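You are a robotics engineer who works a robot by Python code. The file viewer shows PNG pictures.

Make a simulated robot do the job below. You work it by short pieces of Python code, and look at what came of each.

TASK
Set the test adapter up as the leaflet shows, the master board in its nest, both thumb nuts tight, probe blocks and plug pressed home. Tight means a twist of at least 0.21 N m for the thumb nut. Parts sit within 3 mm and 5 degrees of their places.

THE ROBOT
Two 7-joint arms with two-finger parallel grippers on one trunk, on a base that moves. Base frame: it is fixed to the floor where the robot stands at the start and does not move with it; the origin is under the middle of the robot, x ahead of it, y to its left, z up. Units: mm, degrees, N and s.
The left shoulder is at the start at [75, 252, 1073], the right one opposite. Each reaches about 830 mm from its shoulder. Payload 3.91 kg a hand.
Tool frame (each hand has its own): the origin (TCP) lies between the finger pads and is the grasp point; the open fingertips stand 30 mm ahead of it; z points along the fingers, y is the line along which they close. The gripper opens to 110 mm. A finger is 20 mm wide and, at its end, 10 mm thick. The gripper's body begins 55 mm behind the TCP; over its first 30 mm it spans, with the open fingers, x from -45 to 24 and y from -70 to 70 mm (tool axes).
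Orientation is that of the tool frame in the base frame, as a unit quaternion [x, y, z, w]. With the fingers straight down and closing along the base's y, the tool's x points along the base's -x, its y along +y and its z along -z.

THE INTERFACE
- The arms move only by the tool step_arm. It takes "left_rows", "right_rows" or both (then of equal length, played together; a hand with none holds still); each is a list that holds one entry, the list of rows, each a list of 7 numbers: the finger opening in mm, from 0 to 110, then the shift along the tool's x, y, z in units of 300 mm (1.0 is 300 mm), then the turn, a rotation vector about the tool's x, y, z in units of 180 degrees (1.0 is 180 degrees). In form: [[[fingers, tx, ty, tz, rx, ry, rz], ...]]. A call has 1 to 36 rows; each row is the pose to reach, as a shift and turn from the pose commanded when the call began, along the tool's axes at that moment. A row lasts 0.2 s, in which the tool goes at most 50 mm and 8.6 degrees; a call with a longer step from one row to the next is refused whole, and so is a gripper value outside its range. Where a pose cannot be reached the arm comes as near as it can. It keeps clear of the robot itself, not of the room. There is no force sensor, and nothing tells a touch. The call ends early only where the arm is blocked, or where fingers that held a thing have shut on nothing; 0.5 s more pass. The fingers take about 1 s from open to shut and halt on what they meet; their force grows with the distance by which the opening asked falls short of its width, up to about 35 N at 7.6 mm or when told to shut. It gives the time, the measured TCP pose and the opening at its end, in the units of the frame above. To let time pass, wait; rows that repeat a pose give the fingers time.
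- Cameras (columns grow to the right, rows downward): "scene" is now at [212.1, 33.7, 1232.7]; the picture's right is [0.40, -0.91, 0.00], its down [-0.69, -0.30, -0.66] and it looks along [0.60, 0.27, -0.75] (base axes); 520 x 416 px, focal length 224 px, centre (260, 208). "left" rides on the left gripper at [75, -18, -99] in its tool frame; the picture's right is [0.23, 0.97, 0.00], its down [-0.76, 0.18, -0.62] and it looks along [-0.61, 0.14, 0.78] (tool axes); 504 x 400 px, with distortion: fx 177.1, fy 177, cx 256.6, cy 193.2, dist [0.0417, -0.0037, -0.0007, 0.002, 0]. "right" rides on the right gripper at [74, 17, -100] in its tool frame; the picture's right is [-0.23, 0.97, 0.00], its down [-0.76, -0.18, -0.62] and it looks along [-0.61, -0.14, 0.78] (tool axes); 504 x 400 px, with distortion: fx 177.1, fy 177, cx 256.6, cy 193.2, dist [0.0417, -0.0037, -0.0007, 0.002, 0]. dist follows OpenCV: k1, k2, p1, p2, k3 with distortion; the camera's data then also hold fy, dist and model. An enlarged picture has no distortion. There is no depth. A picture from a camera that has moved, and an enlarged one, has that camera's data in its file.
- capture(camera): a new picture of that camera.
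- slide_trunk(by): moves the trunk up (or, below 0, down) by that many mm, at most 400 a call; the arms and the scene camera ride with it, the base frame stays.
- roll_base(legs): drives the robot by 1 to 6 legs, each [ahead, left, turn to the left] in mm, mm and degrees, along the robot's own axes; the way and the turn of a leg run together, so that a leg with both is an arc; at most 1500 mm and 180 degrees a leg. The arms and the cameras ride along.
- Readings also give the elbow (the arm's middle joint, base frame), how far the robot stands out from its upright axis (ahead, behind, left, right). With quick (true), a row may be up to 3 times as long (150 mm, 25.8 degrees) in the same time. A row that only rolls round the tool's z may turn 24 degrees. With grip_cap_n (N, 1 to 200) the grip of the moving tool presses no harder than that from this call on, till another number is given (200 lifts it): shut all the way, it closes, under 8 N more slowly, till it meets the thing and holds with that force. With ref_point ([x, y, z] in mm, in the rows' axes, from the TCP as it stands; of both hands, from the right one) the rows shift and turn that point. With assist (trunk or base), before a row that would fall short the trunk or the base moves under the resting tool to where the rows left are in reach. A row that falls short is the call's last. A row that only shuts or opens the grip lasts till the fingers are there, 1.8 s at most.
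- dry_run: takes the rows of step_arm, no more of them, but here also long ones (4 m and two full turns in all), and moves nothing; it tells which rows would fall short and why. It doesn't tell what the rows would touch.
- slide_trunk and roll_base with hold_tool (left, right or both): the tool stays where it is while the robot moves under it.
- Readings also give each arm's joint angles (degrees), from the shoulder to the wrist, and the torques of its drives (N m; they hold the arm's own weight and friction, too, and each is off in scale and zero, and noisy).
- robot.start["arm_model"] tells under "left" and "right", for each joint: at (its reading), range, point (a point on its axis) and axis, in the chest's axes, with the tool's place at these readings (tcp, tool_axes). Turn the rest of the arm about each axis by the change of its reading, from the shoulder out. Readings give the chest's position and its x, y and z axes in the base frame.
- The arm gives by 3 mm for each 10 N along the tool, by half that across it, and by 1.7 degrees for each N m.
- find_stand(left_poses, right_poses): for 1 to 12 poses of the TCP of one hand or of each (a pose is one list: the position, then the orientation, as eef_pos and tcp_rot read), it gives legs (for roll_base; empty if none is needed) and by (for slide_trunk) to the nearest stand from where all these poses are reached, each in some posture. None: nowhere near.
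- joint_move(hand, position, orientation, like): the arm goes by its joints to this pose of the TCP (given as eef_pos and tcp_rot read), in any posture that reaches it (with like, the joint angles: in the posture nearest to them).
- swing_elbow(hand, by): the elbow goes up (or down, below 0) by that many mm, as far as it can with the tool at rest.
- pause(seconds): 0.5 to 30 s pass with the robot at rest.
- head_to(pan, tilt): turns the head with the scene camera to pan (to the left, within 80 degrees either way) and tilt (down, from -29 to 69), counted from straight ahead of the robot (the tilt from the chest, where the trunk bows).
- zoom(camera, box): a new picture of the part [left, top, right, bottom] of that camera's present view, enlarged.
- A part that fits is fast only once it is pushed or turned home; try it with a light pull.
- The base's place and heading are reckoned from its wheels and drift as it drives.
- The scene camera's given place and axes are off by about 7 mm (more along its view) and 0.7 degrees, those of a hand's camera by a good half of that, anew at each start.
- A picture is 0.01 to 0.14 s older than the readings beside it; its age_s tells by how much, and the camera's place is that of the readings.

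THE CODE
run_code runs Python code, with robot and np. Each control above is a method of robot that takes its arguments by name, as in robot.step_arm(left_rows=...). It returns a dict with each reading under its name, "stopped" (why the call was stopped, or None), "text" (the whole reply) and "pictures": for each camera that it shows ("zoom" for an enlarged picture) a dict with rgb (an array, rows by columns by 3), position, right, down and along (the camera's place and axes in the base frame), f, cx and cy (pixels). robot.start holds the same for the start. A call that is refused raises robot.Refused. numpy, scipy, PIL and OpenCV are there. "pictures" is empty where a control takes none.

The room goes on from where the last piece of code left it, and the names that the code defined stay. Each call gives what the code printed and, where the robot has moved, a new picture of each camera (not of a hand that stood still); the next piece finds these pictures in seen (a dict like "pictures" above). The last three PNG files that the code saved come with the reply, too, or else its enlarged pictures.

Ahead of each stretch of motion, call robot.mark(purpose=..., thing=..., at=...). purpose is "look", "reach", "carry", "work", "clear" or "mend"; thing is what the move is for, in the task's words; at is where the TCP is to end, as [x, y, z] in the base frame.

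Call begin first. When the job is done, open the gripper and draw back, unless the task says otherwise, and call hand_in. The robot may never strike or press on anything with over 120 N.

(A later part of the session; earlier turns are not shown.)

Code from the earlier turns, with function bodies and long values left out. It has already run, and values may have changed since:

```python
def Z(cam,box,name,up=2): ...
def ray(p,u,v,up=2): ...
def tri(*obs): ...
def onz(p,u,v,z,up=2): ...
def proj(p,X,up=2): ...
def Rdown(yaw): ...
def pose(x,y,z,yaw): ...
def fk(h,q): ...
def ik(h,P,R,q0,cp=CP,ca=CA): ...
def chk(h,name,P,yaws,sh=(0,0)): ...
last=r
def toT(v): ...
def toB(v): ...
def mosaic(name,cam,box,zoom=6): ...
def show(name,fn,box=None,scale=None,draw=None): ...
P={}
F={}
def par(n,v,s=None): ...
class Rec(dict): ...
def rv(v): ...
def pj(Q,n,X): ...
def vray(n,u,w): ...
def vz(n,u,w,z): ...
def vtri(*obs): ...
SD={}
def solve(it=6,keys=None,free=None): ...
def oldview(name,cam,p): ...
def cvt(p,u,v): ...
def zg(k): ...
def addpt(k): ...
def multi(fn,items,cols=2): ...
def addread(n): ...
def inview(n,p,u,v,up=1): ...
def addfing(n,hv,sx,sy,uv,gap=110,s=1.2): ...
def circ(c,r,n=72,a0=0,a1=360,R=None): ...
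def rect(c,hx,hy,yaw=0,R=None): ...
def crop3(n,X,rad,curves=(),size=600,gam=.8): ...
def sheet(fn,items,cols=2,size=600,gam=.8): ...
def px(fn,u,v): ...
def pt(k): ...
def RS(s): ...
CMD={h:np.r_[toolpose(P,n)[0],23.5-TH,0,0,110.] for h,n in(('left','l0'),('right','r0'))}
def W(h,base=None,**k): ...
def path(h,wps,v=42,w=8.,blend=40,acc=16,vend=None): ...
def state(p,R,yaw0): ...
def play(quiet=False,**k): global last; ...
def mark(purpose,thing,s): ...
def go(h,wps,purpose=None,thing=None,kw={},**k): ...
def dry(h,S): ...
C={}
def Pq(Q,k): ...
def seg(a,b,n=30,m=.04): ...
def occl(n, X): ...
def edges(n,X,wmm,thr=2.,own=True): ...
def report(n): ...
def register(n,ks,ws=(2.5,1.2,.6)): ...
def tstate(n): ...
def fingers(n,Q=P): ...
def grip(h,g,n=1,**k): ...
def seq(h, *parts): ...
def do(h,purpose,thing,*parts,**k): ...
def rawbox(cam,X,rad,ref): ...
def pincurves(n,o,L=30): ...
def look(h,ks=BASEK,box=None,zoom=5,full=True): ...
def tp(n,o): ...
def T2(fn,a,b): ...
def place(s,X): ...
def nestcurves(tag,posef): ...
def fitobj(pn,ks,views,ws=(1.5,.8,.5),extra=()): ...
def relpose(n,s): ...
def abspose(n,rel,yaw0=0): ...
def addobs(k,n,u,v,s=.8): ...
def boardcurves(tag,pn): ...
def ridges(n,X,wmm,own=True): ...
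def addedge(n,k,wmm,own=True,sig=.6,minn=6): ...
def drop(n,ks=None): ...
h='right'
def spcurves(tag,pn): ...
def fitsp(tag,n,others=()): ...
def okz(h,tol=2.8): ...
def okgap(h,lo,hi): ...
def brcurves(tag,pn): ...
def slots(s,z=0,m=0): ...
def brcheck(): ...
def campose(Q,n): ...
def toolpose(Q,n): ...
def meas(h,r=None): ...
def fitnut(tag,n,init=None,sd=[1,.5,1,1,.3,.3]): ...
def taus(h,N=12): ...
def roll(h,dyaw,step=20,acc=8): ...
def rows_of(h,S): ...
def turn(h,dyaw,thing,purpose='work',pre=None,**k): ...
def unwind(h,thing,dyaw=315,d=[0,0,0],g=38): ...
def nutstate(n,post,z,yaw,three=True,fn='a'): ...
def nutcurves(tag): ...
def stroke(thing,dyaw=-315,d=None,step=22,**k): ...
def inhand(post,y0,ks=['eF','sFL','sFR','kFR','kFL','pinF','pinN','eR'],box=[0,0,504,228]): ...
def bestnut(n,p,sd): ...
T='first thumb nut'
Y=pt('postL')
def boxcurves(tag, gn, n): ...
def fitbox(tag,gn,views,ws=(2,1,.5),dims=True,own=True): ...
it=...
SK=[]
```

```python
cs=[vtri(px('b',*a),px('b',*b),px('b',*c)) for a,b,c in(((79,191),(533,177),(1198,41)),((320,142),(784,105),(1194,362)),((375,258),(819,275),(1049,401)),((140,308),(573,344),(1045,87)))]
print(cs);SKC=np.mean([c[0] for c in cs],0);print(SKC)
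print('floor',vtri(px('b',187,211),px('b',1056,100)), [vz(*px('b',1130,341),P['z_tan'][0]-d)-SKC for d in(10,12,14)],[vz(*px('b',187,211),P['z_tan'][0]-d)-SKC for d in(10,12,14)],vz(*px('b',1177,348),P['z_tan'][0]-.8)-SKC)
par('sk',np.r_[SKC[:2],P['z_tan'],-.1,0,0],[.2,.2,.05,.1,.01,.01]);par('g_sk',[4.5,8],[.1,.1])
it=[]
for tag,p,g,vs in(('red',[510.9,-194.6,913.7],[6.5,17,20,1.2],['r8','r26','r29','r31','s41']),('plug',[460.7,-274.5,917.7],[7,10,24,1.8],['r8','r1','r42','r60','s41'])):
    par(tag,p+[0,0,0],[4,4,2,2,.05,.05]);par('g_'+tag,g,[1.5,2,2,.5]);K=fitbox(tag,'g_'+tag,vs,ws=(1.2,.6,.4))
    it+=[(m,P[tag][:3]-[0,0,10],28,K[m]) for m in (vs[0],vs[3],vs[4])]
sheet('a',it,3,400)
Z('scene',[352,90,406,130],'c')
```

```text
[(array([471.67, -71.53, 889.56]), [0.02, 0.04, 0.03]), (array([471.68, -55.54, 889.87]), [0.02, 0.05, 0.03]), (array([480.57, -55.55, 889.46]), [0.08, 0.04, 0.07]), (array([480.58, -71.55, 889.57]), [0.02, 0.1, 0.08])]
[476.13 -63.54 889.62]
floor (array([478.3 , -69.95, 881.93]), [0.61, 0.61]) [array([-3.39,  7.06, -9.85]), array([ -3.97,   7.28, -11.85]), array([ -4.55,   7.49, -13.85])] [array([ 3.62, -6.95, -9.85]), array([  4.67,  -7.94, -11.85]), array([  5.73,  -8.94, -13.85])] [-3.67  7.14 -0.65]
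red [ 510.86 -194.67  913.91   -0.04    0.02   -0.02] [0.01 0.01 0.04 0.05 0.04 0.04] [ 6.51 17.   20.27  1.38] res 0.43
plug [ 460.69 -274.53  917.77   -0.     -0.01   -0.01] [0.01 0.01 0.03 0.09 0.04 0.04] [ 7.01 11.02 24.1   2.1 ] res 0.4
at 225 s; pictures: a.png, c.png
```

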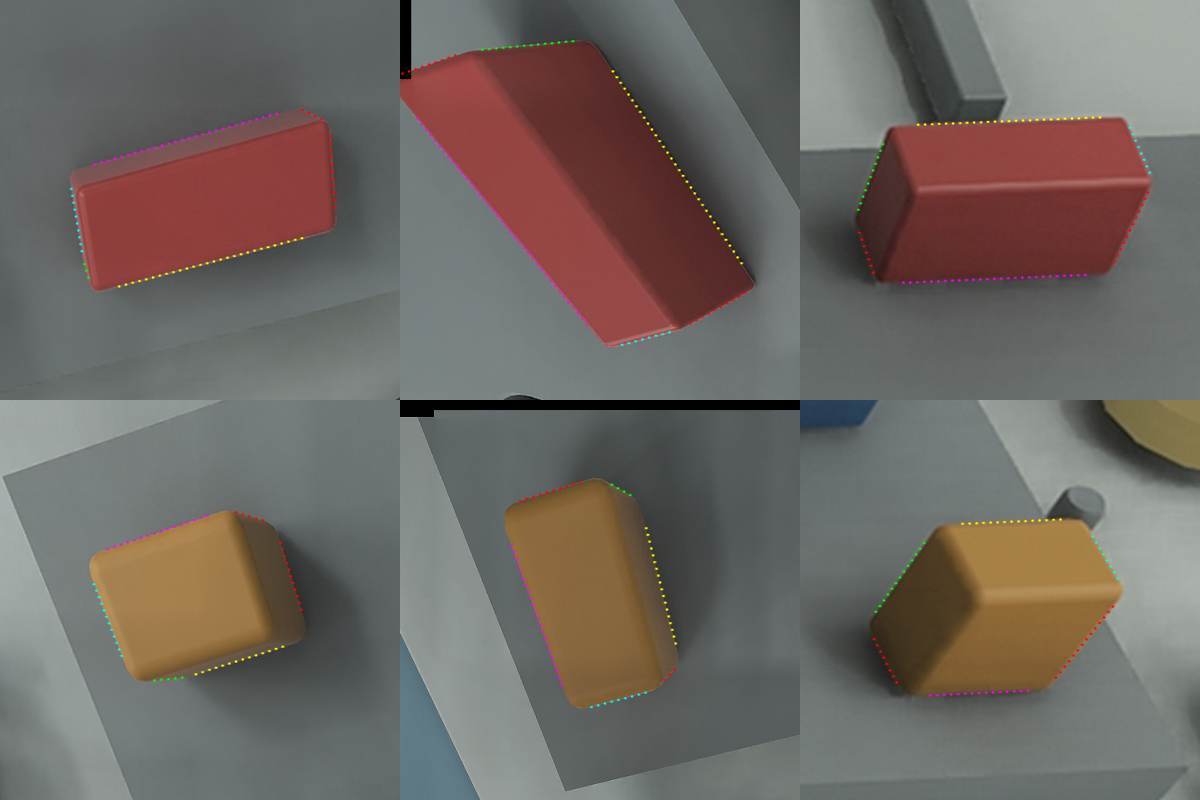

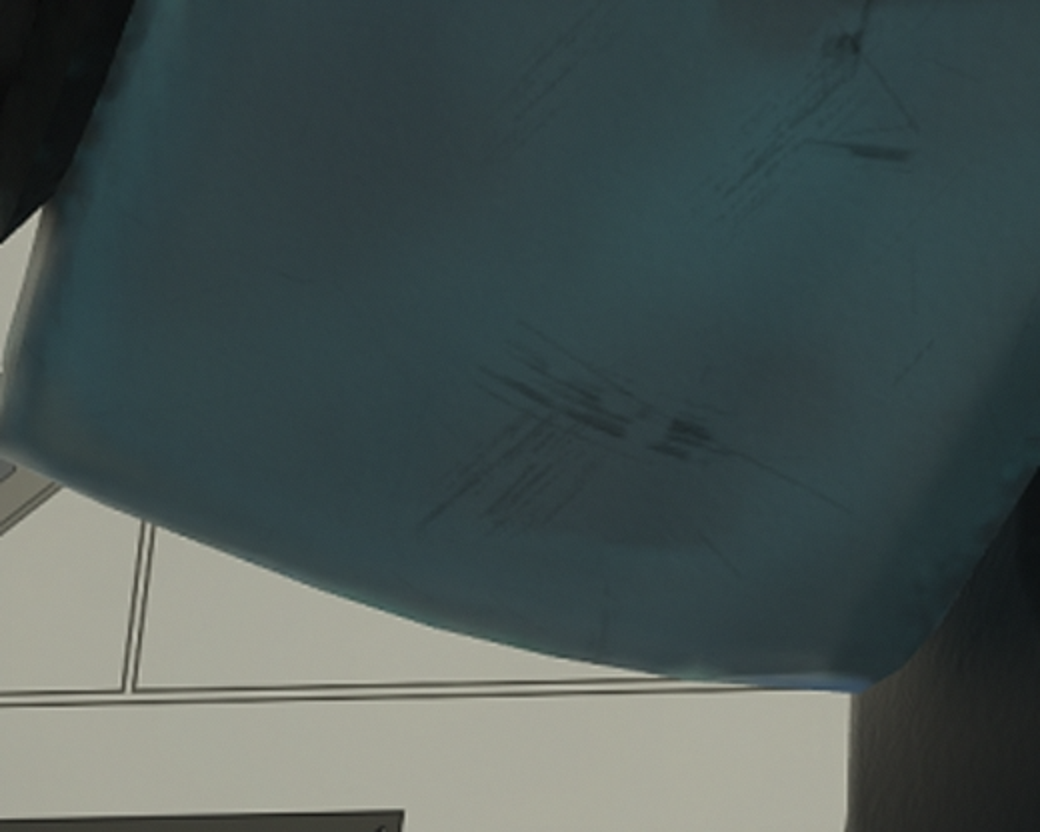

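```python
do(h,'clear',T,46)
T='blue probe block';X=P['blue']
do(h,'reach',T,([dict(z=1022),dict(p=[525,-130,1022],yaw=-70),dict(p=[X[0],X[1],1015],yaw=-.1,g=48),dict(z=956)],dict(blend=20,acc=10)))
n=look(h,['tNL','tNR','tFL','tFR','sFR'],box=[0,0,504,228])
par('tmp',P['blue'],[1,1,1,.5,.05,.05]);K=fitbox('tmp','g_blue',[n],ws=(1.2,.6,.4),dims=False)
sheet('a',[(n,X[:3],40,K[n]+fingers(n))],1,500,.7)
```

```text
right t 225.2 cmd [ 544.72   66.11  970.6  -168.3     0.      0.     46.  ] 
   cam-cmd [-2.72  0.1  -0.41  0.3  -0.08  0.17] read-cmd [ 0.01 -0.47 -1.3   0.22 -0.22  0.14] gap 46.4 
   q [136.0, -2.4, -96.1, 65.2, -74.1, 90.2, 55.3] tau [16.18, 2.22, 5.71, -0.55, -0.1, -0.04, 0.18]
right t 231.2 cmd [ 510.75 -264.62  956.     -0.1     0.      0.     48.  ] 
   cam-cmd [-0.07  0.45 -2.29 -0.21  0.23  0.06] read-cmd [ 0.69  1.14 -1.   -0.16  0.22 -0.05] gap 49.1 
   q [126.4, 51.5, -84.0, 104.4, -84.5, 98.6, -125.8] tau [12.55, -0.34, 7.11, 0.57, -0.15, -0.09, 0.13]
r67 noise [ 0.01  0.    0.46  0.02 -0.04  0.01] tNR:24/0.2 sFR:24/0.2
r67 true [ 510.85 -263.95  954.27   -0.31    0.21    0.03] true-cmd [ 0.1   0.67 -1.73 -0.21  0.21  0.03]
tmp [ 511.36 -264.85  912.38   -0.23    0.01   -0.04] [0.12 0.04 0.23 0.23 0.05 0.05] [ 6.48 15.03 20.02  1.21] res 0.79
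at 231 s; pictures: scene, right, a.png
```

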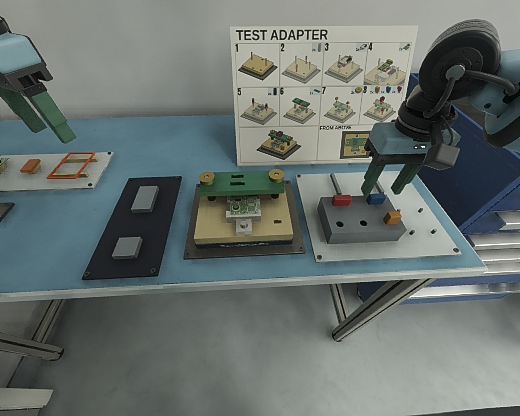

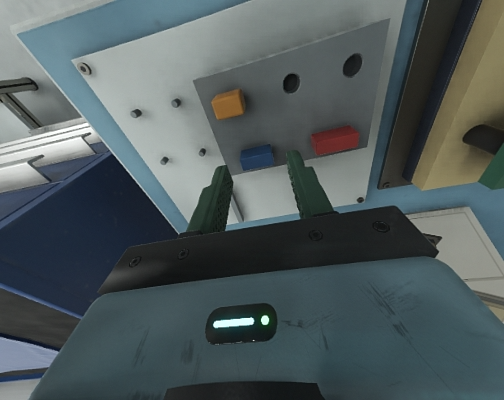

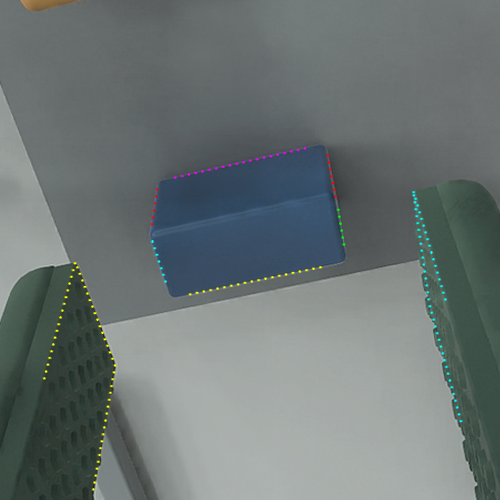

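```python
do(h,'reach',T,([dict(d=[0,-.6,0,.15,-.1],z=928.8,g=42)],dict(acc=7)));okz(h)
do(h,'reach',T,10);okgap(h,27,31)
def slotc(k): g=P['g_br'];return place(P['br'],[g[5],g[6],0] if k=='blue' else [g[7],g[8],0])
Y=slotc('blue');print(Y)
do(h,'carry',T,([dict(z=975)],dict(acc=6,v=16)))
do(h,'carry',T,([dict(z=1035),dict(p=[Y[0],Y[1]-.3,1035]),dict(z=999)],dict(blend=25,acc=10)))
KB=['eL','bry+','bry-','brx+','pinN','nnsa-','nnsb-','kFR','tFL']
n=look(h,KB,box=[0,0,504,228])
ns=look('scene',['eN','eL','eR','sNL','sNR','tNL','kNR','pinN'],box=[140,130,335,280],zoom=6)
par('blue1',np.r_[tp(n,[0,0,14]),tstate(n)[3:]],[1,.5,1,.5,.3,.5]);K=fitbox('blue1','g_blue',[n,ns],ws=(1,.6,.4),dims=False)
sheet('a',[(m,Y+[0,0,25],40,K[m]+slots(P['br'])) for m in(n,ns)],2,750,.7)
```

```text
right t 232.2 cmd [ 510.75 -265.22  928.8     0.05   -0.1     0.     42.  ] 
   cam-cmd [-0.24 -2.1  -1.17  0.15  0.2  -0.05] read-cmd [-0.75 -1.13 -1.6   0.17  0.26  0.2 ] gap 43.2 
   q [123.7, 52.2, -84.9, 105.4, -86.8, 96.1, -126.3] tau [12.42, 0.55, 7.23, 1.22, -0.1, -0.1, 0.12]
right t 232.8 cmd [ 510.75 -265.22  928.8     0.05   -0.1     0.     10.  ] 
   cam-cmd [-1.47 -0.6  -0.55  0.13 -0.06  0.07] read-cmd [-0.81 -1.   -1.6   0.17 -0.1   0.16] gap 28.8 
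   q [123.8, 52.1, -84.9, 105.4, -86.9, 96.3, -126.2] tau [12.14, -0.37, 7.49, 1.05, -0.02, -0.05, 0.19]
[558.02   9.43 935.66]
right t 234.3 cmd [ 510.75 -265.22  975.      0.05   -0.1     0.     10.  ] 
   cam-cmd [ 0.22  0.19 -0.01  0.16 -0.12  0.13] read-cmd [ 1.02 -0.8   0.    0.17 -0.1   0.16] gap 28.8 
   q [127.7, 50.9, -82.1, 103.2, -83.3, 101.5, -126.5] tau [13.15, -0.67, 7.29, 0.74, -0.07, 0.03, 0.1]
right t 237.4 cmd [558.02   9.13 999.     0.05  -0.1    0.    10.  ] 
   cam-cmd [-0.61  0.78  0.72  0.05 -0.1   0.1 ] read-cmd [-0.34  0.98  0.6   0.17 -0.1   0.16] gap 28.8 
   q [134.1, 5.8, -88.1, 69.6, -79.4, 97.4, -115.1] tau [16.23, 2.07, 6.54, 0.34, -0.11, 0.0, 0.13]
r68 noise [ 0.15  0.24 -0.79  0.04 -0.02  0.04] eL:30/0.1 bry+:13/0.4 bry-:14/0.3 brx+:31/0.4 pinN:36/0.2 nnsa-:12/0.3 nnsb-:12/0.1 kFR:24/0.2 tFL:24/0.2
r68 true [557.63  10.34 999.     0.16  -0.18   0.09] true-cmd [-0.39  1.21 -0.    0.11 -0.08  0.09]
s69 noise [-0.1  -0.09 -0.05  0.01 -0.01  0.  ] eN:60/0.0 eL:46/0.0 eR:59/0.0 sNL:24/0.0 sNR:24/0.0 tNL:24/0.0 kNR:24/0.2 pinN:36/0.2
blue1 [558.87  10.21 984.31   0.41   0.47   0.63] [0.12 0.06 0.13 0.24 0.22 0.3 ] [ 6.48 15.03 20.02  1.21] res 0.6
at 237 s; pictures: scene, right, a.png
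```

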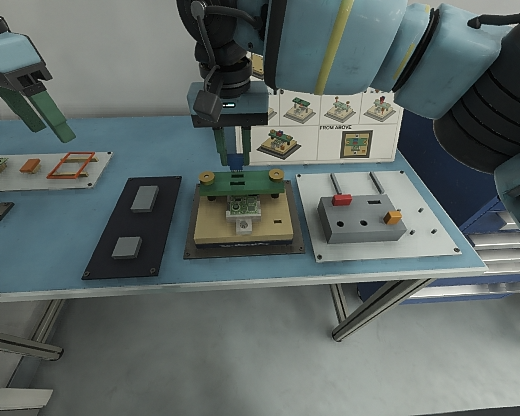

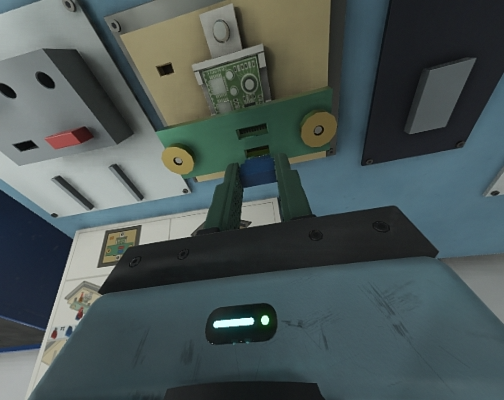

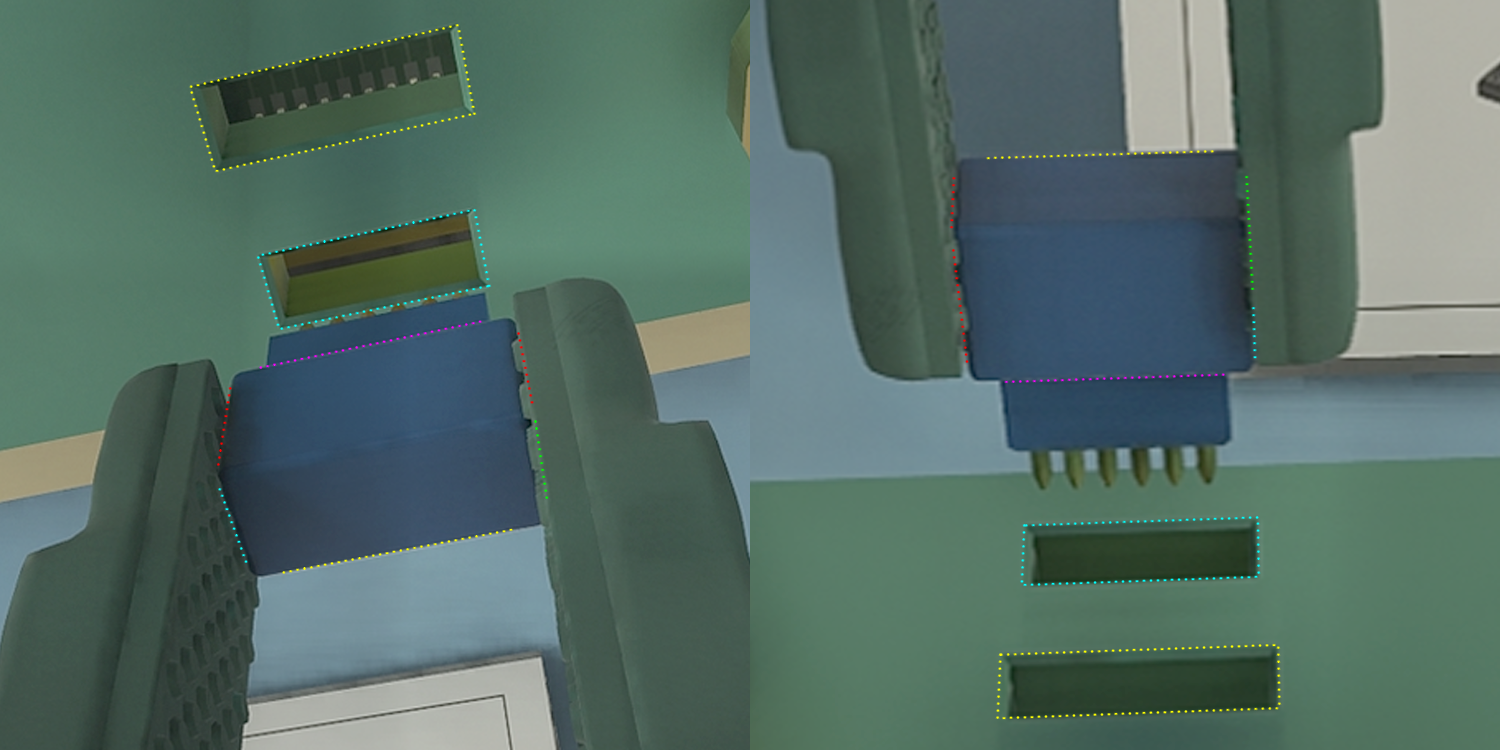

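```python
def fitheld(tag,gn,tg,views,ws=(1,.6,.4)):
    # body long edges + tongue near-bottom edge and its sides
    for w in ws:
        K={}
        for m in views:
            K[m]=[k for k in boxcurves(tag,gn,m) if k.split('_')[2][0]=='1']
            def f1(Q): g=Q[gn];t=Q[tg];return place(Q[tag],seg([-t[0],-t[1],-g[2]-t[2]],[-t[0],t[1],-g[2]-t[2]],20,.08))
            C[tag+'_t0']=f1;K[m].append(tag+'_t0')
            for s in(1,-1):
                def f2(Q,s=s): g=Q[gn];t=Q[tg];return place(Q[tag],seg([-t[0],s*t[1],-g[2]-t[2]+1],[-t[0],s*t[1],-g[2]-t[2]+5.5],8,0))
                C[tag+'_t%d'%s]=f2;K[m].append(tag+'_t%d'%s)
            for k in K[m]: addedge(m,k,w,sig=.6*max(1,w/.5))
        fk_=[k for k in F if k[0]=='e' and k[2].startswith(tag+'_')]
        solve(5,fk_,lambda m:m in(tag,tg))
        res=[round(float(np.median(np.abs(F[k](P)))),1) for k in fk_]
        for k in fk_: F.pop(k)
    print(tag,P[tag],SD[tag],P[tg],res)
    return {m:[C[k](P) for k in K[m]] for m in views}
SL={}
for j,k in enumerate(('blue','red')):
    SL[k]=[]
    for i in range(4):
        def f(Q,i=i,j=j): g=Q['g_br'];return place(Q['br'],seg(*rect([g[5+2*j],g[6+2*j],0],g[9],g[10+j])[i:i+2],12,.1))
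        C['sl%s%d'%(k,i)]=f;SL[k].append('sl%s%d'%(k,i))
par('t_blue',[4,12,12],[.05,.2,.5])
par('blue1',np.r_[tp(n,[-1,0,14.4]),tstate(n)[3:]],[1,.3,1,.3,.2,.5]);K=fitheld('blue1','g_blue','t_blue',[n,ns])
print(place(P['blue1'],[0,0,-32])-slotc('blue'),relpose(n,P['blue1'])[0],P['br'])
sheet('a',[(n,slotc('blue')+[0,0,8],20,K[n]+slots(P['br'])),(ns,slotc('blue')+[0,0,12],24,K[ns]+slots(P['br']))],2,700,.7)
```

```text
blue1 [558.83  10.46 984.23  -0.06  -0.09  -0.1 ] [0.12 0.09 0.12 0.19 0.17 0.26] [ 3.95 12.08 11.  ] [0.4, 1.3, 0.7, 0.4, 0.0, 0.4, 0.4, 0.5, 0.4, 0.0]
[ 0.91  0.91 16.5 ] [-1.22  0.16 14.77] [543.94   0.56 935.73  -0.24  -0.     0.04]
at 237 s; pictures: a.png
```

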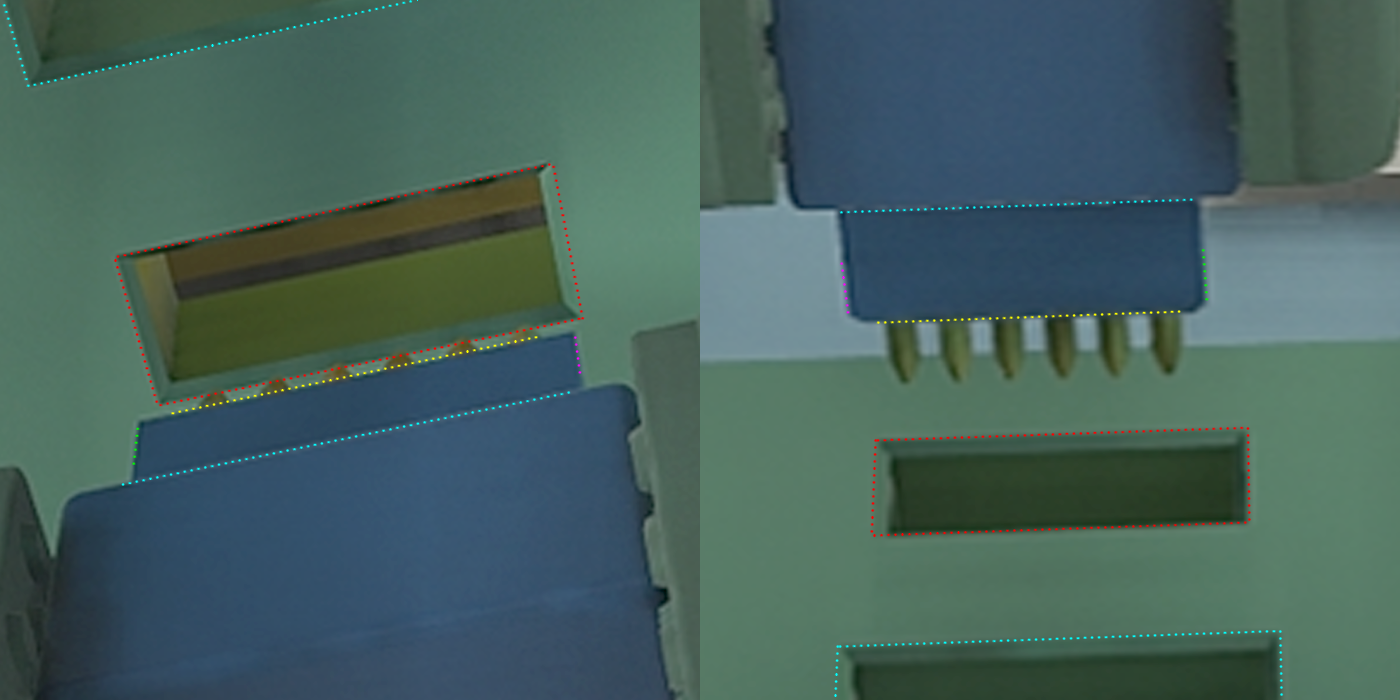

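```python
relB=relpose(n,P['blue1'])
do(h,'carry',T,([dict(d=[-.8,-.7,-3,-.15]),dict(d=[0,0,-12.3])],dict(acc=2.5,v=5,blend=1)))
def heldcheck(rel,k,L=32,ks=None,gn=None):
    n=look(h,ks or ['eL','pinN','nnsa-','nnsb-','kFR','tFL']+SL['red'],box=[40,0,460,228])
    s=abspose(n,rel);tgt=slotc(k) if k!='plug' else P['sk'][:3];gn='g_'+k
    par('tmp',s,[.01]*6);cv=[C[c](P) for c in boxcurves('tmp',gn,n)]
    e=place(s,[0,0,-L])-tgt;print('held',s,'tongue end - mouth',e,'body gap',s[2]-P[gn][2]-tgt[2])
    sheet('a',[(n,s[:3]-[0,0,18],28,cv+(slots(P['br']) if k!='plug' else [C[c](P) for c in SK]))],1,600,.7);return n,e
n,e=heldcheck(relB,'blue')
```

```text
right t 238.9 cmd [557.22   8.43 983.7   -0.1   -0.1    0.    10.  ] 
   cam-cmd [-0.4   0.79 -1.6   0.23 -0.18  0.06] read-cmd [-0.46  0.55 -1.8   0.32 -0.1   0.16] gap 28.8 
   q [132.7, 6.4, -88.7, 71.1, -80.4, 96.1, -114.5] tau [16.44, 1.93, 6.48, 0.45, -0.14, -0.07, 0.16]
r70 noise [ 0.27 -0.53  0.69  0.06  0.05  0.05] eL:35/0.1 pinN:36/0.0 nnsa-:12/0.3 nnsb-:12/0.1 kFR:24/0.2 tFL:24/0.2 slred0:12/0.5 slred1:12/0.2 slred2:12/0.4 slred3:12/0.6
r70 true [556.97   8.87 982.62   0.19  -0.21   0.09] true-cmd [-0.25  0.43 -1.08  0.29 -0.11  0.09]
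held [558.17   8.98 967.84  -0.03  -0.13  -0.1 ] tongue end - mouth [ 0.25 -0.6   0.13] body gap 12.105291121685696
at 239 s; pictures: scene, right, a.png
```

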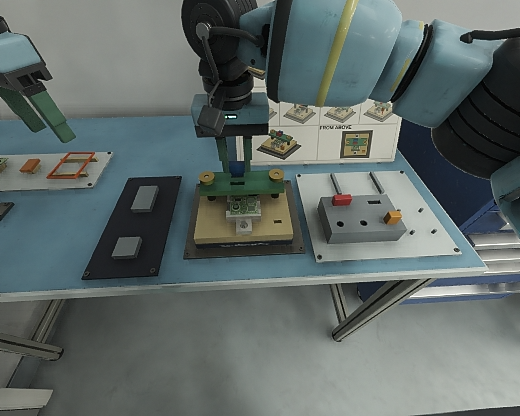

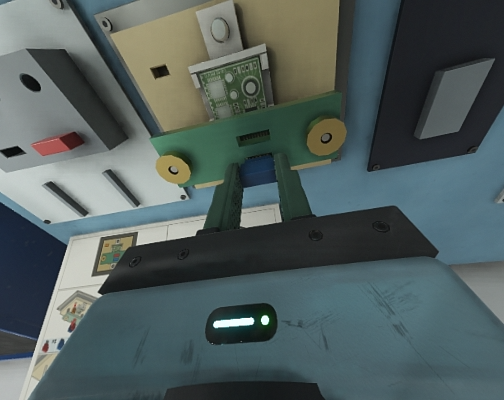

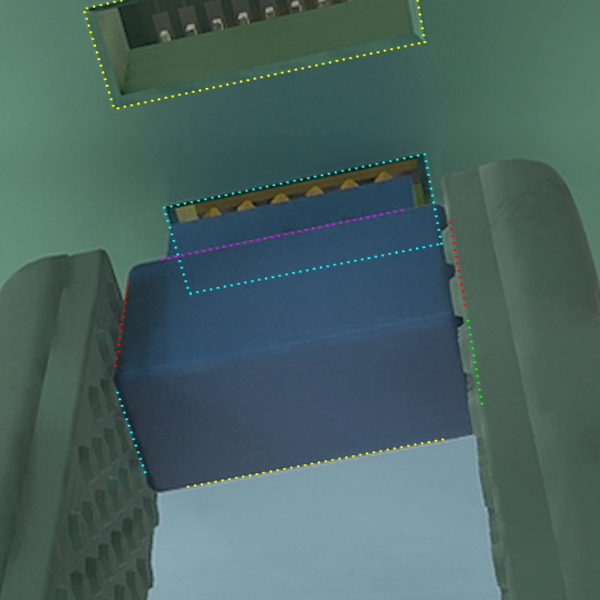

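```python
do(h,'work',T,([dict(d=[-.2,.5,-.3,-.1]),dict(d=[0,0,-15])],dict(acc=1.5,v=2.5,blend=.3)))
n,e=heldcheck(relB,'blue')
```

```text
right t 240.6 cmd [557.02   8.93 968.4   -0.2   -0.1    0.    10.  ] 
   cam-cmd [ 0.01  0.56  3.29 -0.17 -0.3  -0.06] read-cmd [ 0.07 -0.2   1.4  -0.06 -0.28 -0.15] gap 28.8 
   q [131.6, 6.5, -89.4, 71.8, -81.3, 95.1, -113.6] tau [14.52, 1.85, 5.62, 0.26, -0.09, -0.11, 0.09]
r71 noise [-0.33 -0.07 -1.27  0.06  0.    0.04] eL:30/0.2 pinN:36/0.1 nnsa-:11/0.2 nnsb-:12/0.2 kFR:24/0.2 tFL:24/0.1 slred0:12/0.0 slred1:12/0.0 slred2:12/0.2 slred3:12/0.1
r71 true [556.74   9.54 970.38  -0.33  -0.35  -0.05] true-cmd [-0.28  0.61  1.98 -0.13 -0.25 -0.05]
held [557.98   9.61 955.61  -0.55  -0.26  -0.24] tongue end - mouth [  0.14  -0.03 -12.11] body gap -0.1259604999528392
at 241 s; pictures: scene, right, a.png
```

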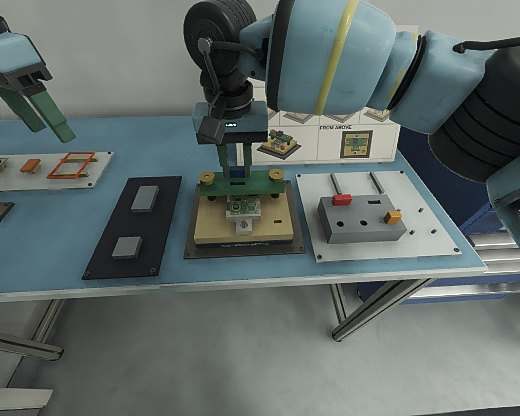

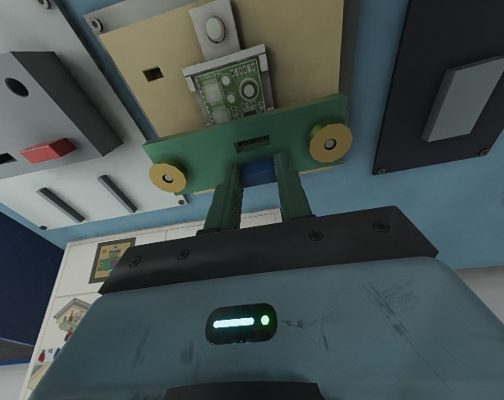

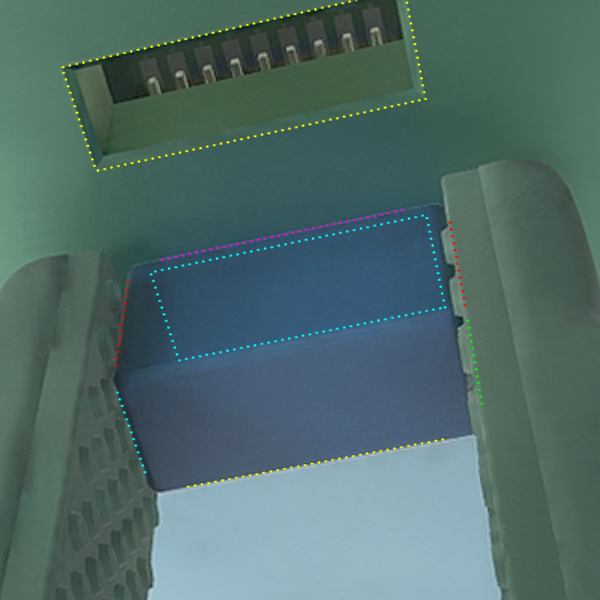

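```python
do(h,'work',T,([dict(d=[0,0,-5])],dict(acc=1.5,v=2.5)))
n,e=heldcheck(relB,'blue')
do(h,'work',T,([dict(z=972.6)],dict(acc=2,v=4)))
n,e=heldcheck(relB,'blue')
```

```text
right t 241.5 cmd [557.02   8.93 963.4   -0.2   -0.1    0.    10.  ] 
   cam-cmd [-0.05  0.14  6.92 -0.11 -0.11 -0.08] read-cmd [ 0.03 -0.29  6.4  -0.06 -0.06 -0.2 ] gap 28.8 
   q [131.6, 6.6, -89.3, 71.9, -81.3, 95.0, -113.6] tau [9.42, 1.63, 2.34, 1.2, -0.08, 0.19, 0.15]
r72 noise [-0.29  0.57 -0.01 -0.05 -0.02 -0.03] eL:31/0.2 pinN:36/0.1 nnsa-:11/0.2 nnsb-:12/0.2 kFR:24/0.2 tFL:24/0.2 slred0:12/0.0 slred1:12/0.1 slred2:12/0.1 slred3:12/0.1
r72 true [556.72   9.47 970.32  -0.33  -0.25  -0.11] true-cmd [-0.3   0.54  6.92 -0.13 -0.15 -0.11]
held [557.98   9.56 955.55  -0.55  -0.17  -0.3 ] tongue end - mouth [  0.16  -0.02 -12.16] body gap -0.1855421487688318
right t 242.7 cmd [557.02   8.93 972.6   -0.2   -0.1    0.    10.  ] 
   cam-cmd [ 0.06  0.11 -2.26 -0.11 -0.15  0.05] read-cmd [ 0.16 -0.24 -2.8  -0.06 -0.15 -0.07] gap 28.8 
   q [131.6, 6.6, -89.2, 71.9, -81.3, 95.1, -113.5] tau [18.55, 1.73, 7.72, -0.28, -0.2, 0.09, 0.11]
r73 noise [-0.38  0.46 -0.08  0.01 -0.05 -0.03] eL:32/0.2 pinN:36/0.1 nnsa-:11/0.2 nnsb-:12/0.2 kFR:24/0.2 tFL:24/0.2 slred0:12/0.0 slred1:12/0.0 slred2:12/0.1 slred3:12/0.1
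r73 true [556.81   9.46 970.3   -0.34  -0.24   0.  ] true-cmd [-0.21  0.53 -2.3  -0.14 -0.14  0.  ]
held [558.03   9.55 955.53  -0.56  -0.16  -0.19] tongue end - mouth [  0.15  -0.01 -12.18] body gap -0.1991741271142473
at 243 s; pictures: scene, a.png
```

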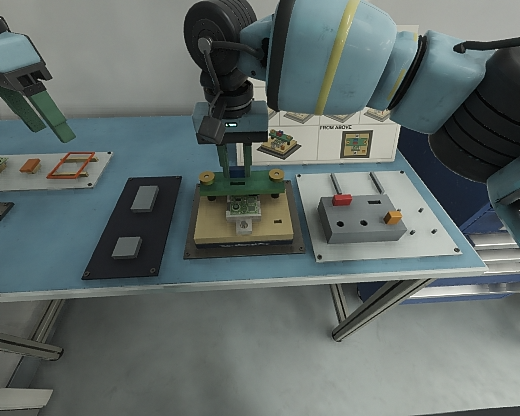

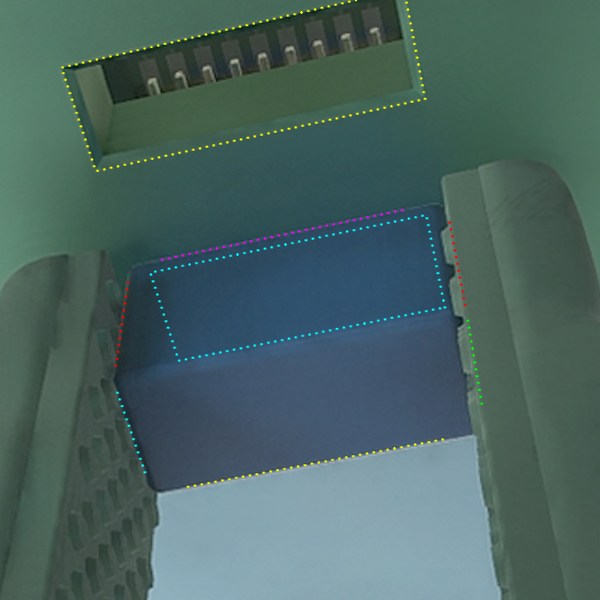

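```python
do(h,'clear',T,42)
T='red probe block';X=P['red']
do(h,'reach',T,([dict(z=1025),dict(p=[X[0],X[1],1025],yaw=0,g=52,tx=0),dict(z=956)],dict(blend=20,acc=10)))
n=look(h,['tNL','tNR','tFL','tFR','sFR','sNR'],box=[0,0,504,228])
par('tmp',P['red'],[1,1,.2,.5,.05,.05]);K=fitbox('tmp','g_red',[n],ws=(1.2,.6,.4),dims=False)
sheet('a',[(n,X[:3],40,K[n]+fingers(n))],1,500,.7)
```

```text
right t 243.3 cmd [557.02   8.93 972.6   -0.2   -0.1    0.    42.  ] 
   cam-cmd [-1.07  0.19 -0.09 -0.04 -0.14 -0.11] read-cmd [ 0.77  0.92  0.4  -0.06 -0.17 -0.18] gap 41.9 
   q [131.8, 6.5, -89.1, 71.7, -81.2, 95.3, -113.6] tau [16.11, 0.74, 6.64, 0.14, -0.02, 0.01, 0.11]
right t 246.2 cmd [ 510.86 -194.67  956.      0.      0.      0.     52.  ] 
   cam-cmd [-0.69  0.75 -0.3   0.34 -0.1   0.03] read-cmd [-0.06  1.58 -0.3   0.22 -0.09  0.14] gap 52.0 
   q [129.5, 42.1, -87.6, 103.5, -82.5, 96.1, -117.9] tau [13.28, 0.22, 7.05, 0.72, -0.2, -0.12, 0.07]
r74 noise [ 0.44 -0.05 -0.27 -0.01 -0.05 -0.12] tNL:11/0.4 tNR:24/0.2 sNR:24/0.3
r74 true [ 510.75 -194.09  955.44    0.22   -0.11    0.02] true-cmd [-0.12  0.57 -0.56  0.22 -0.11  0.02]
tmp [ 511.02 -194.48  913.57   -0.25    0.04   -0.04] [0.08 0.03 0.14 0.22 0.05 0.05] [ 6.51 17.   20.27  1.38] res 0.82
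at 246 s; pictures: scene, right, a.png
```

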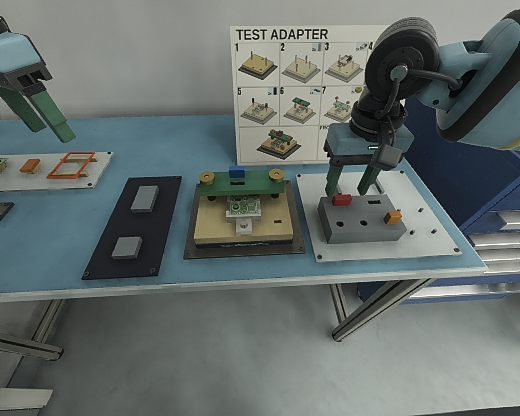

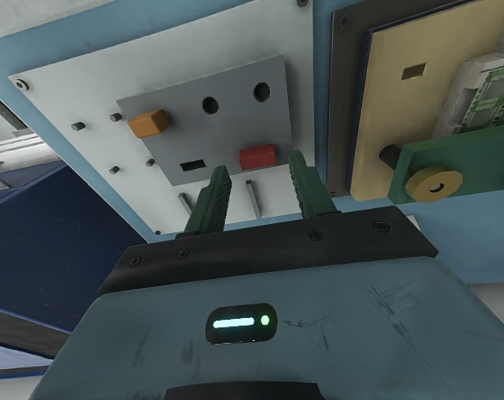

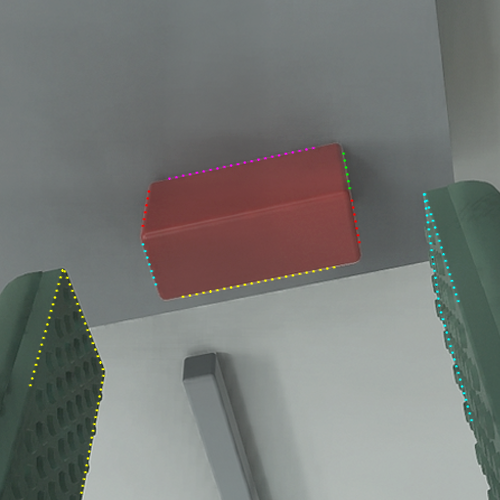

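```python
do(h,'reach',T,([dict(d=[.4,-.3,0,-.2],z=928.4,g=46)],dict(acc=7)));okz(h)
do(h,'reach',T,14);okgap(h,31,35)
Y=slotc('red');print(Y)
do(h,'carry',T,([dict(z=978)],dict(acc=6,v=16)),([dict(z=1048),dict(p=[Y[0],Y[1]-.7,1048],yaw=-.3),dict(z=1008)],dict(blend=25,acc=10)))
n=look(h,['eL','bry+','bry-','pinN','nnsa-','nnsb-','kFR','tFL','sNR']+SL['red'],box=[0,0,504,228])
ns=look('scene',['eN','eL','eR','sNL','sNR','tNL','kNR','pinN'],box=[140,130,335,280],zoom=6)
par('t_red',[4,14,11],[.05,.2,.2]);P['g_red'][:]=[6.49,17,20.05,1.22]
par('red1',np.r_[tp(n,[-.3,0,14.2]),tstate(n)[3:]],[1,.3,1,.3,.2,.5]);K=fitheld('red1','g_red','t_red',[n,ns])
relR=relpose(n,P['red1']);print(place(P['red1'],[0,0,-32])-slotc('red'),relR[0],P['br'])
sheet('a',[(n,slotc('red')+[0,0,25],32,K[n]+slots(P['br'])),(ns,slotc('red')+[0,0,25],36,K[ns]+slots(P['br']))],2,650,.7)
```

```text
right t 247.2 cmd [ 511.26 -194.97  928.4    -0.2     0.      0.     46.  ] 
   cam-cmd [ 0.11 -1.17 -0.1  -0.09 -0.02  0.17] read-cmd [ 1.17 -0.67 -1.5  -0.17 -0.11  0.02] gap 45.8 
   q [127.4, 42.6, -90.0, 104.1, -84.8, 92.8, -117.7] tau [13.63, 0.42, 7.38, 1.1, -0.12, -0.09, 0.15]
right t 248.0 cmd [ 511.26 -194.97  928.4    -0.2     0.      0.     14.  ] 
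   cam-cmd [ 1.11 -0.81 -0.38  0.03  0.06  0.13] read-cmd [ 1.58 -0.73 -0.2  -0.17 -0.11  0.02] gap 32.9 
   q [127.4, 42.5, -90.0, 104.1, -84.8, 92.8, -117.6] tau [13.67, 0.65, 7.24, 0.78, -0.1, 0.03, 0.15]
[536.96   9.57 935.73]
right t 251.9 cmd [ 536.96    8.87 1008.     -0.3     0.      0.     14.  ] 
   cam-cmd [-0.61 -0.56 -1.58 -0.03 -0.08  0.16] read-cmd [-0.74  1.15 -1.3  -0.07 -0.11  0.02] gap 32.9 
   q [135.1, 7.7, -87.6, 75.4, -77.9, 97.4, -110.5] tau [15.84, 2.07, 6.83, 0.21, -0.12, -0.08, 0.18]
r75 noise [-0.2   1.32  0.23  0.05 -0.04  0.05] eL:36/0.2 bry+:13/0.0 bry-:14/0.2 pinN:36/0.3 nnsa-:12/0.2 nnsb-:12/0.1 kFR:24/0.0 tFL:24/0.1 sNR:24/0.2 slred0:12/0.2 slred1:12/0.0 slred2:12/0.1 slred3:11/0.4
r75 true [ 536.22    9.81 1006.7    -0.29   -0.04    0.12] true-cmd [-0.74  0.94 -1.3   0.01 -0.04  0.12]
s76 noise [-0.03 -0.1  -0.01  0.01 -0.01  0.  ] eN:60/0.0 eL:47/0.0 eR:59/0.0 sNL:24/0.0 sNR:24/0.0 tNL:24/0.0 kNR:24/0.0 pinN:36/0.2
red1 [535.21   9.78 992.39  -0.33  -0.01  -0.48] [0.11 0.09 0.12 0.17 0.17 0.23] [ 3.99 14.11 11.02] [0.3, 1.0, 0.0, 0.2, 0.1, 0.6, 0.3, 0.4, 0.3, 0.0]
[-1.47  0.2  24.66] [ 0.99 -0.02 14.31] [543.94   0.56 935.73  -0.25   0.     0.05]
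at 252 s; pictures: scene, right, a.png
```

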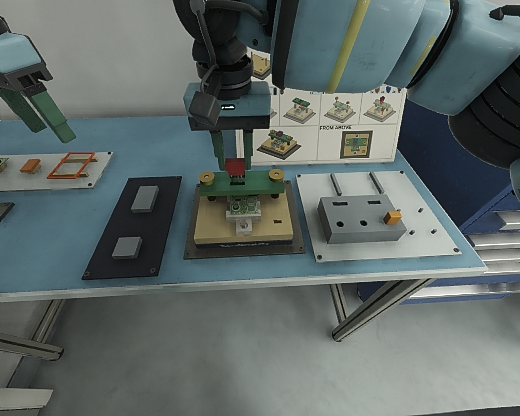

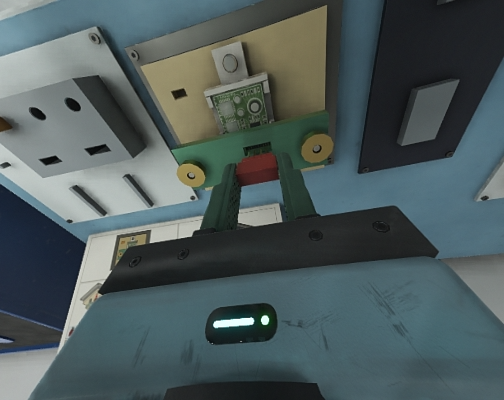

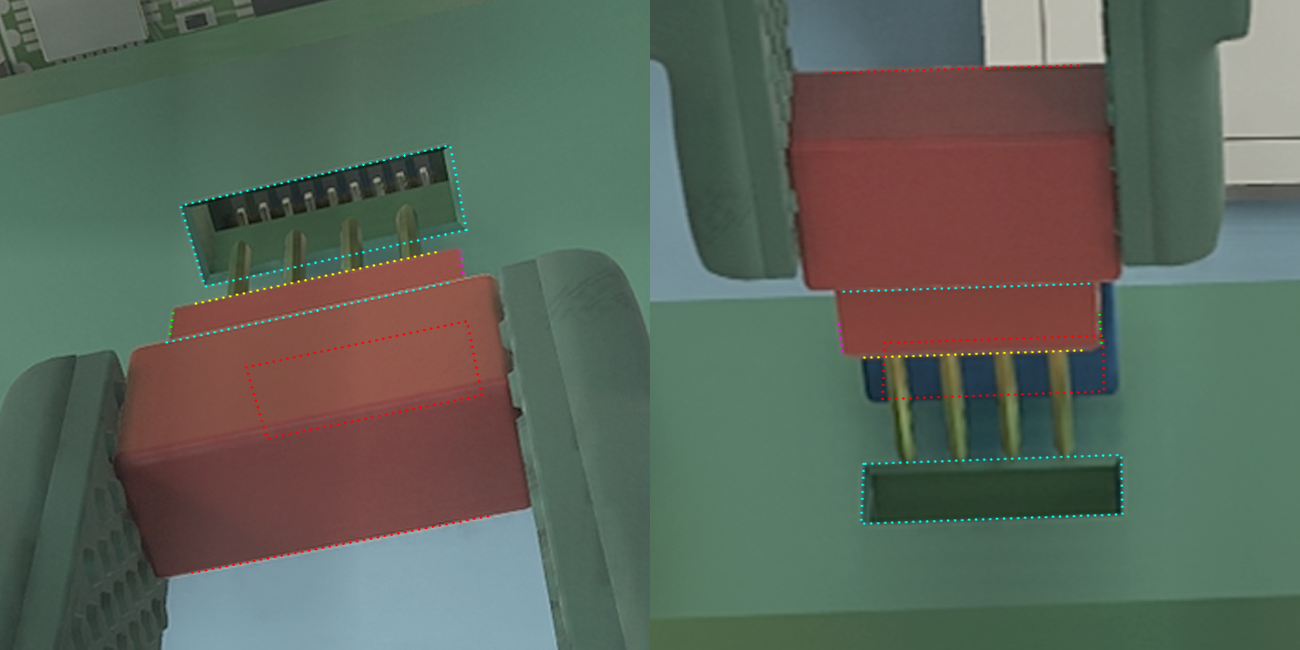

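```python
do(h,'carry',T,([dict(d=[1.5,0,-2,0,0,.25]),dict(d=[0,0,-21])],dict(acc=2.5,v=6,blend=1)))
KQ=['eL','pinN','nnsa-','nnsb-','kFR','tFL','sNR']
n,e=heldcheck(relR,'red',ks=KQ)
```

```text
right t 253.6 cmd [538.46   8.87 985.    -0.3    0.     0.25  14.  ] 
   cam-cmd [-0.37 -0.04 -0.15  0.03 -0.05 -0.19] read-cmd [ 0.38  0.91 -0.4  -0.07 -0.11 -0.23] gap 32.9 
   q [133.2, 8.1, -88.6, 76.5, -79.5, 95.6, -110.3] tau [15.62, 1.65, 6.9, 0.39, -0.15, -0.12, 0.15]
r77 noise [ 0.29  0.06 -0.01  0.04  0.03 -0.01] eL:41/0.2 pinN:36/0.3 nnsa-:12/0.4 nnsb-:12/0.2 kFR:24/0.2 tFL:24/0.2 sNR:24/0.2
r77 true [538.34   9.05 984.78  -0.29  -0.03   0.09] true-cmd [-0.12  0.18 -0.22  0.01 -0.03 -0.16]
held [537.33   9.02 970.47  -0.33  -0.01  -0.51] tongue end - mouth [ 0.66 -0.56  2.73] body gap 14.675059428814848
at 254 s; pictures: scene, right, a.png
```

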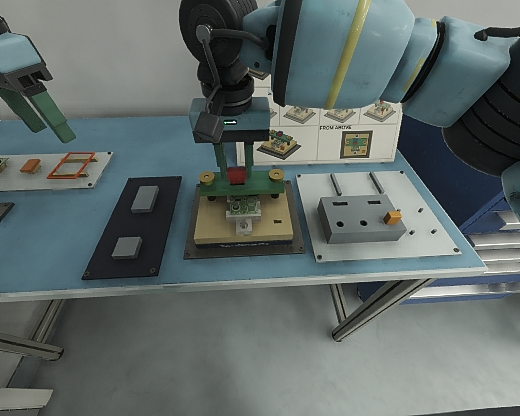

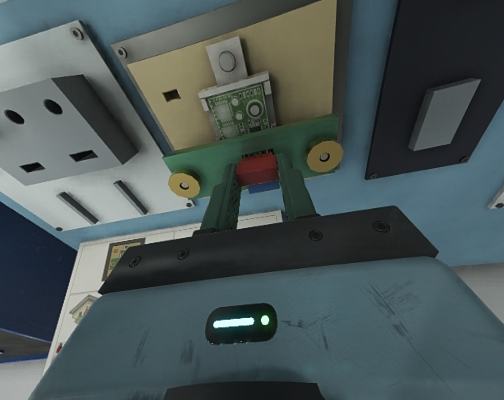

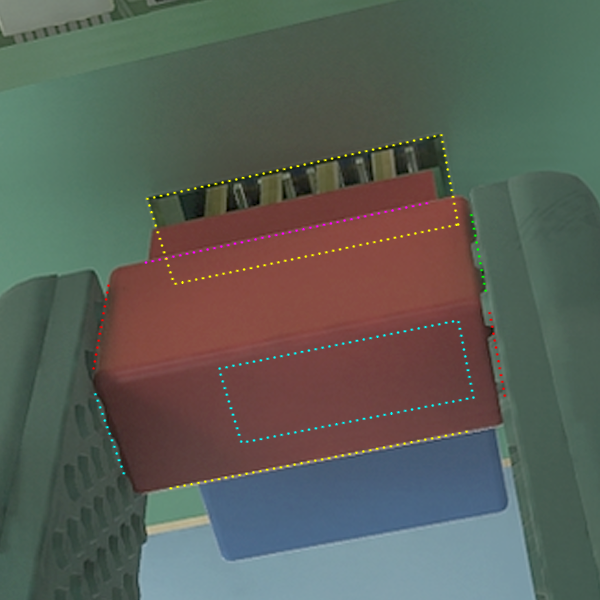

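```python
do(h,'work',T,([dict(d=[-.55,.45,-.6]),dict(d=[0,0,-16.8])],dict(acc=1.5,v=2.5,blend=.3)))
n,e=heldcheck(relR,'red',ks=KQ)
```

```text
right t 255.5 cmd [537.91   9.32 967.6   -0.3    0.     0.25  14.  ] 
   cam-cmd [-0.13  0.64  2.56  0.06  0.06 -0.16] read-cmd [-0.38 -0.07  2.7  -0.07 -0.11 -0.23] gap 32.9 
   q [131.8, 8.4, -89.3, 77.4, -80.5, 94.3, -109.8] tau [13.81, 0.89, 5.65, 0.37, -0.04, 0.3, 0.07]
r78 noise [ 0.22 -0.35 -0.37 -0.03 -0.02 -0.09] eL:42/0.3 pinN:36/0.2 nnsa-:12/0.3 nnsb-:12/0.2 kFR:24/0.2 tFL:24/0.2 sNR:24/0.2
r78 true [537.98   9.5  969.85  -0.34   0.02   0.07] true-cmd [ 0.07  0.18  2.25 -0.04  0.02 -0.18]
held [536.97   9.49 955.54  -0.38   0.04  -0.53] tongue end - mouth [  0.32  -0.07 -12.2 ] body gap -0.25135789454270707
at 256 s; pictures: scene, right, a.png
```

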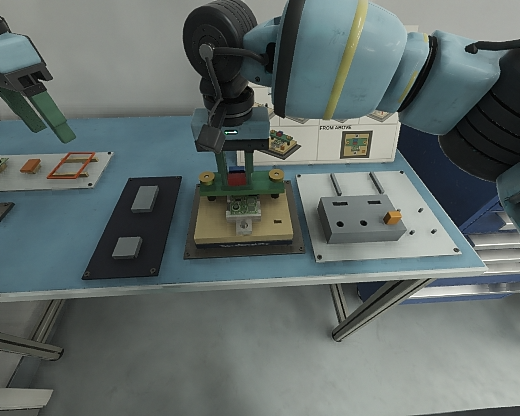

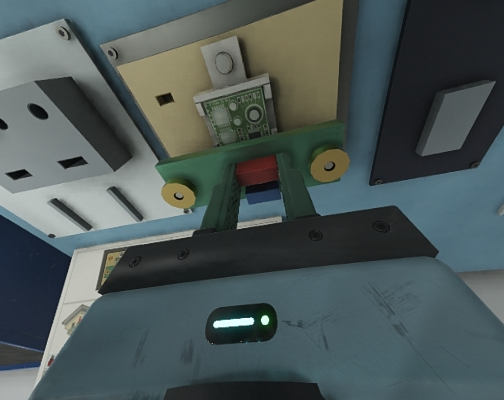

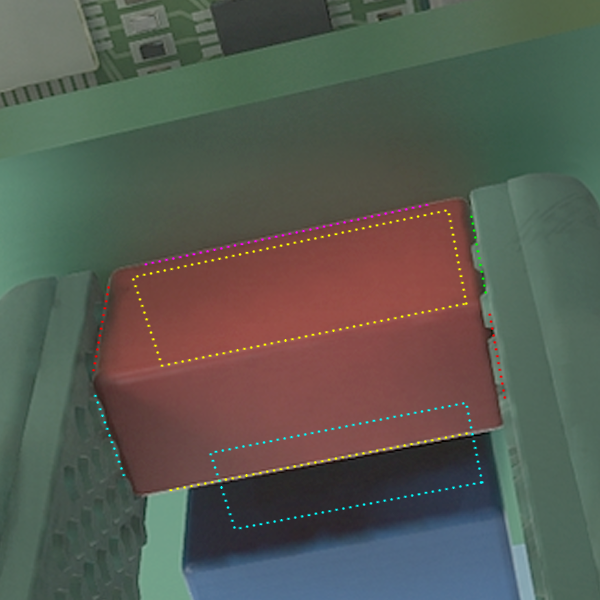

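```python
do(h,'work',T,([dict(d=[0,0,-4.8])],dict(acc=1.5,v=2.5)))
do(h,'work',T,([dict(z=972.1)],dict(acc=2,v=4)))
n,e=heldcheck(relR,'red',ks=KQ)
```

```text
right t 256.5 cmd [537.91   9.32 962.8   -0.3    0.     0.25  14.  ] 
   cam-cmd [-0.26  0.58  7.34  0.04  0.05 -0.22] read-cmd [-0.48 -0.03  7.5  -0.07 -0.11 -0.23] gap 32.9 
   q [131.7, 8.3, -89.2, 77.3, -80.6, 94.4, -109.9] tau [9.85, 0.33, 2.78, 1.98, 0.62, 0.28, 0.13]
right t 257.7 cmd [537.91   9.32 972.1   -0.3    0.     0.25  14.  ] 
   cam-cmd [-0.18  0.62 -1.98  0.07 -0.01 -0.1 ] read-cmd [-0.34  0.02 -1.8  -0.07 -0.09 -0.11] gap 32.9 
   q [131.8, 8.3, -89.2, 77.3, -80.5, 94.5, -109.8] tau [18.42, 1.9, 8.44, -0.1, -0.14, 0.14, 0.12]
r79 noise [ 0.37 -0.35 -0.26 -0.    0.01 -0.09] eL:41/0.1 pinN:36/0.1 nnsa-:12/0.3 nnsb-:12/0.2 kFR:24/0.2 tFL:24/0.2 sNR:24/0.2
r79 true [538.03   9.52 969.87  -0.32  -0.02   0.15] true-cmd [ 0.12  0.2  -2.23 -0.02 -0.02 -0.1 ]
held [537.     9.5  955.56  -0.37  -0.    -0.45] tongue end - mouth [  0.31  -0.08 -12.18] body gap -0.2353953307934944
at 258 s; pictures: scene, a.png
```

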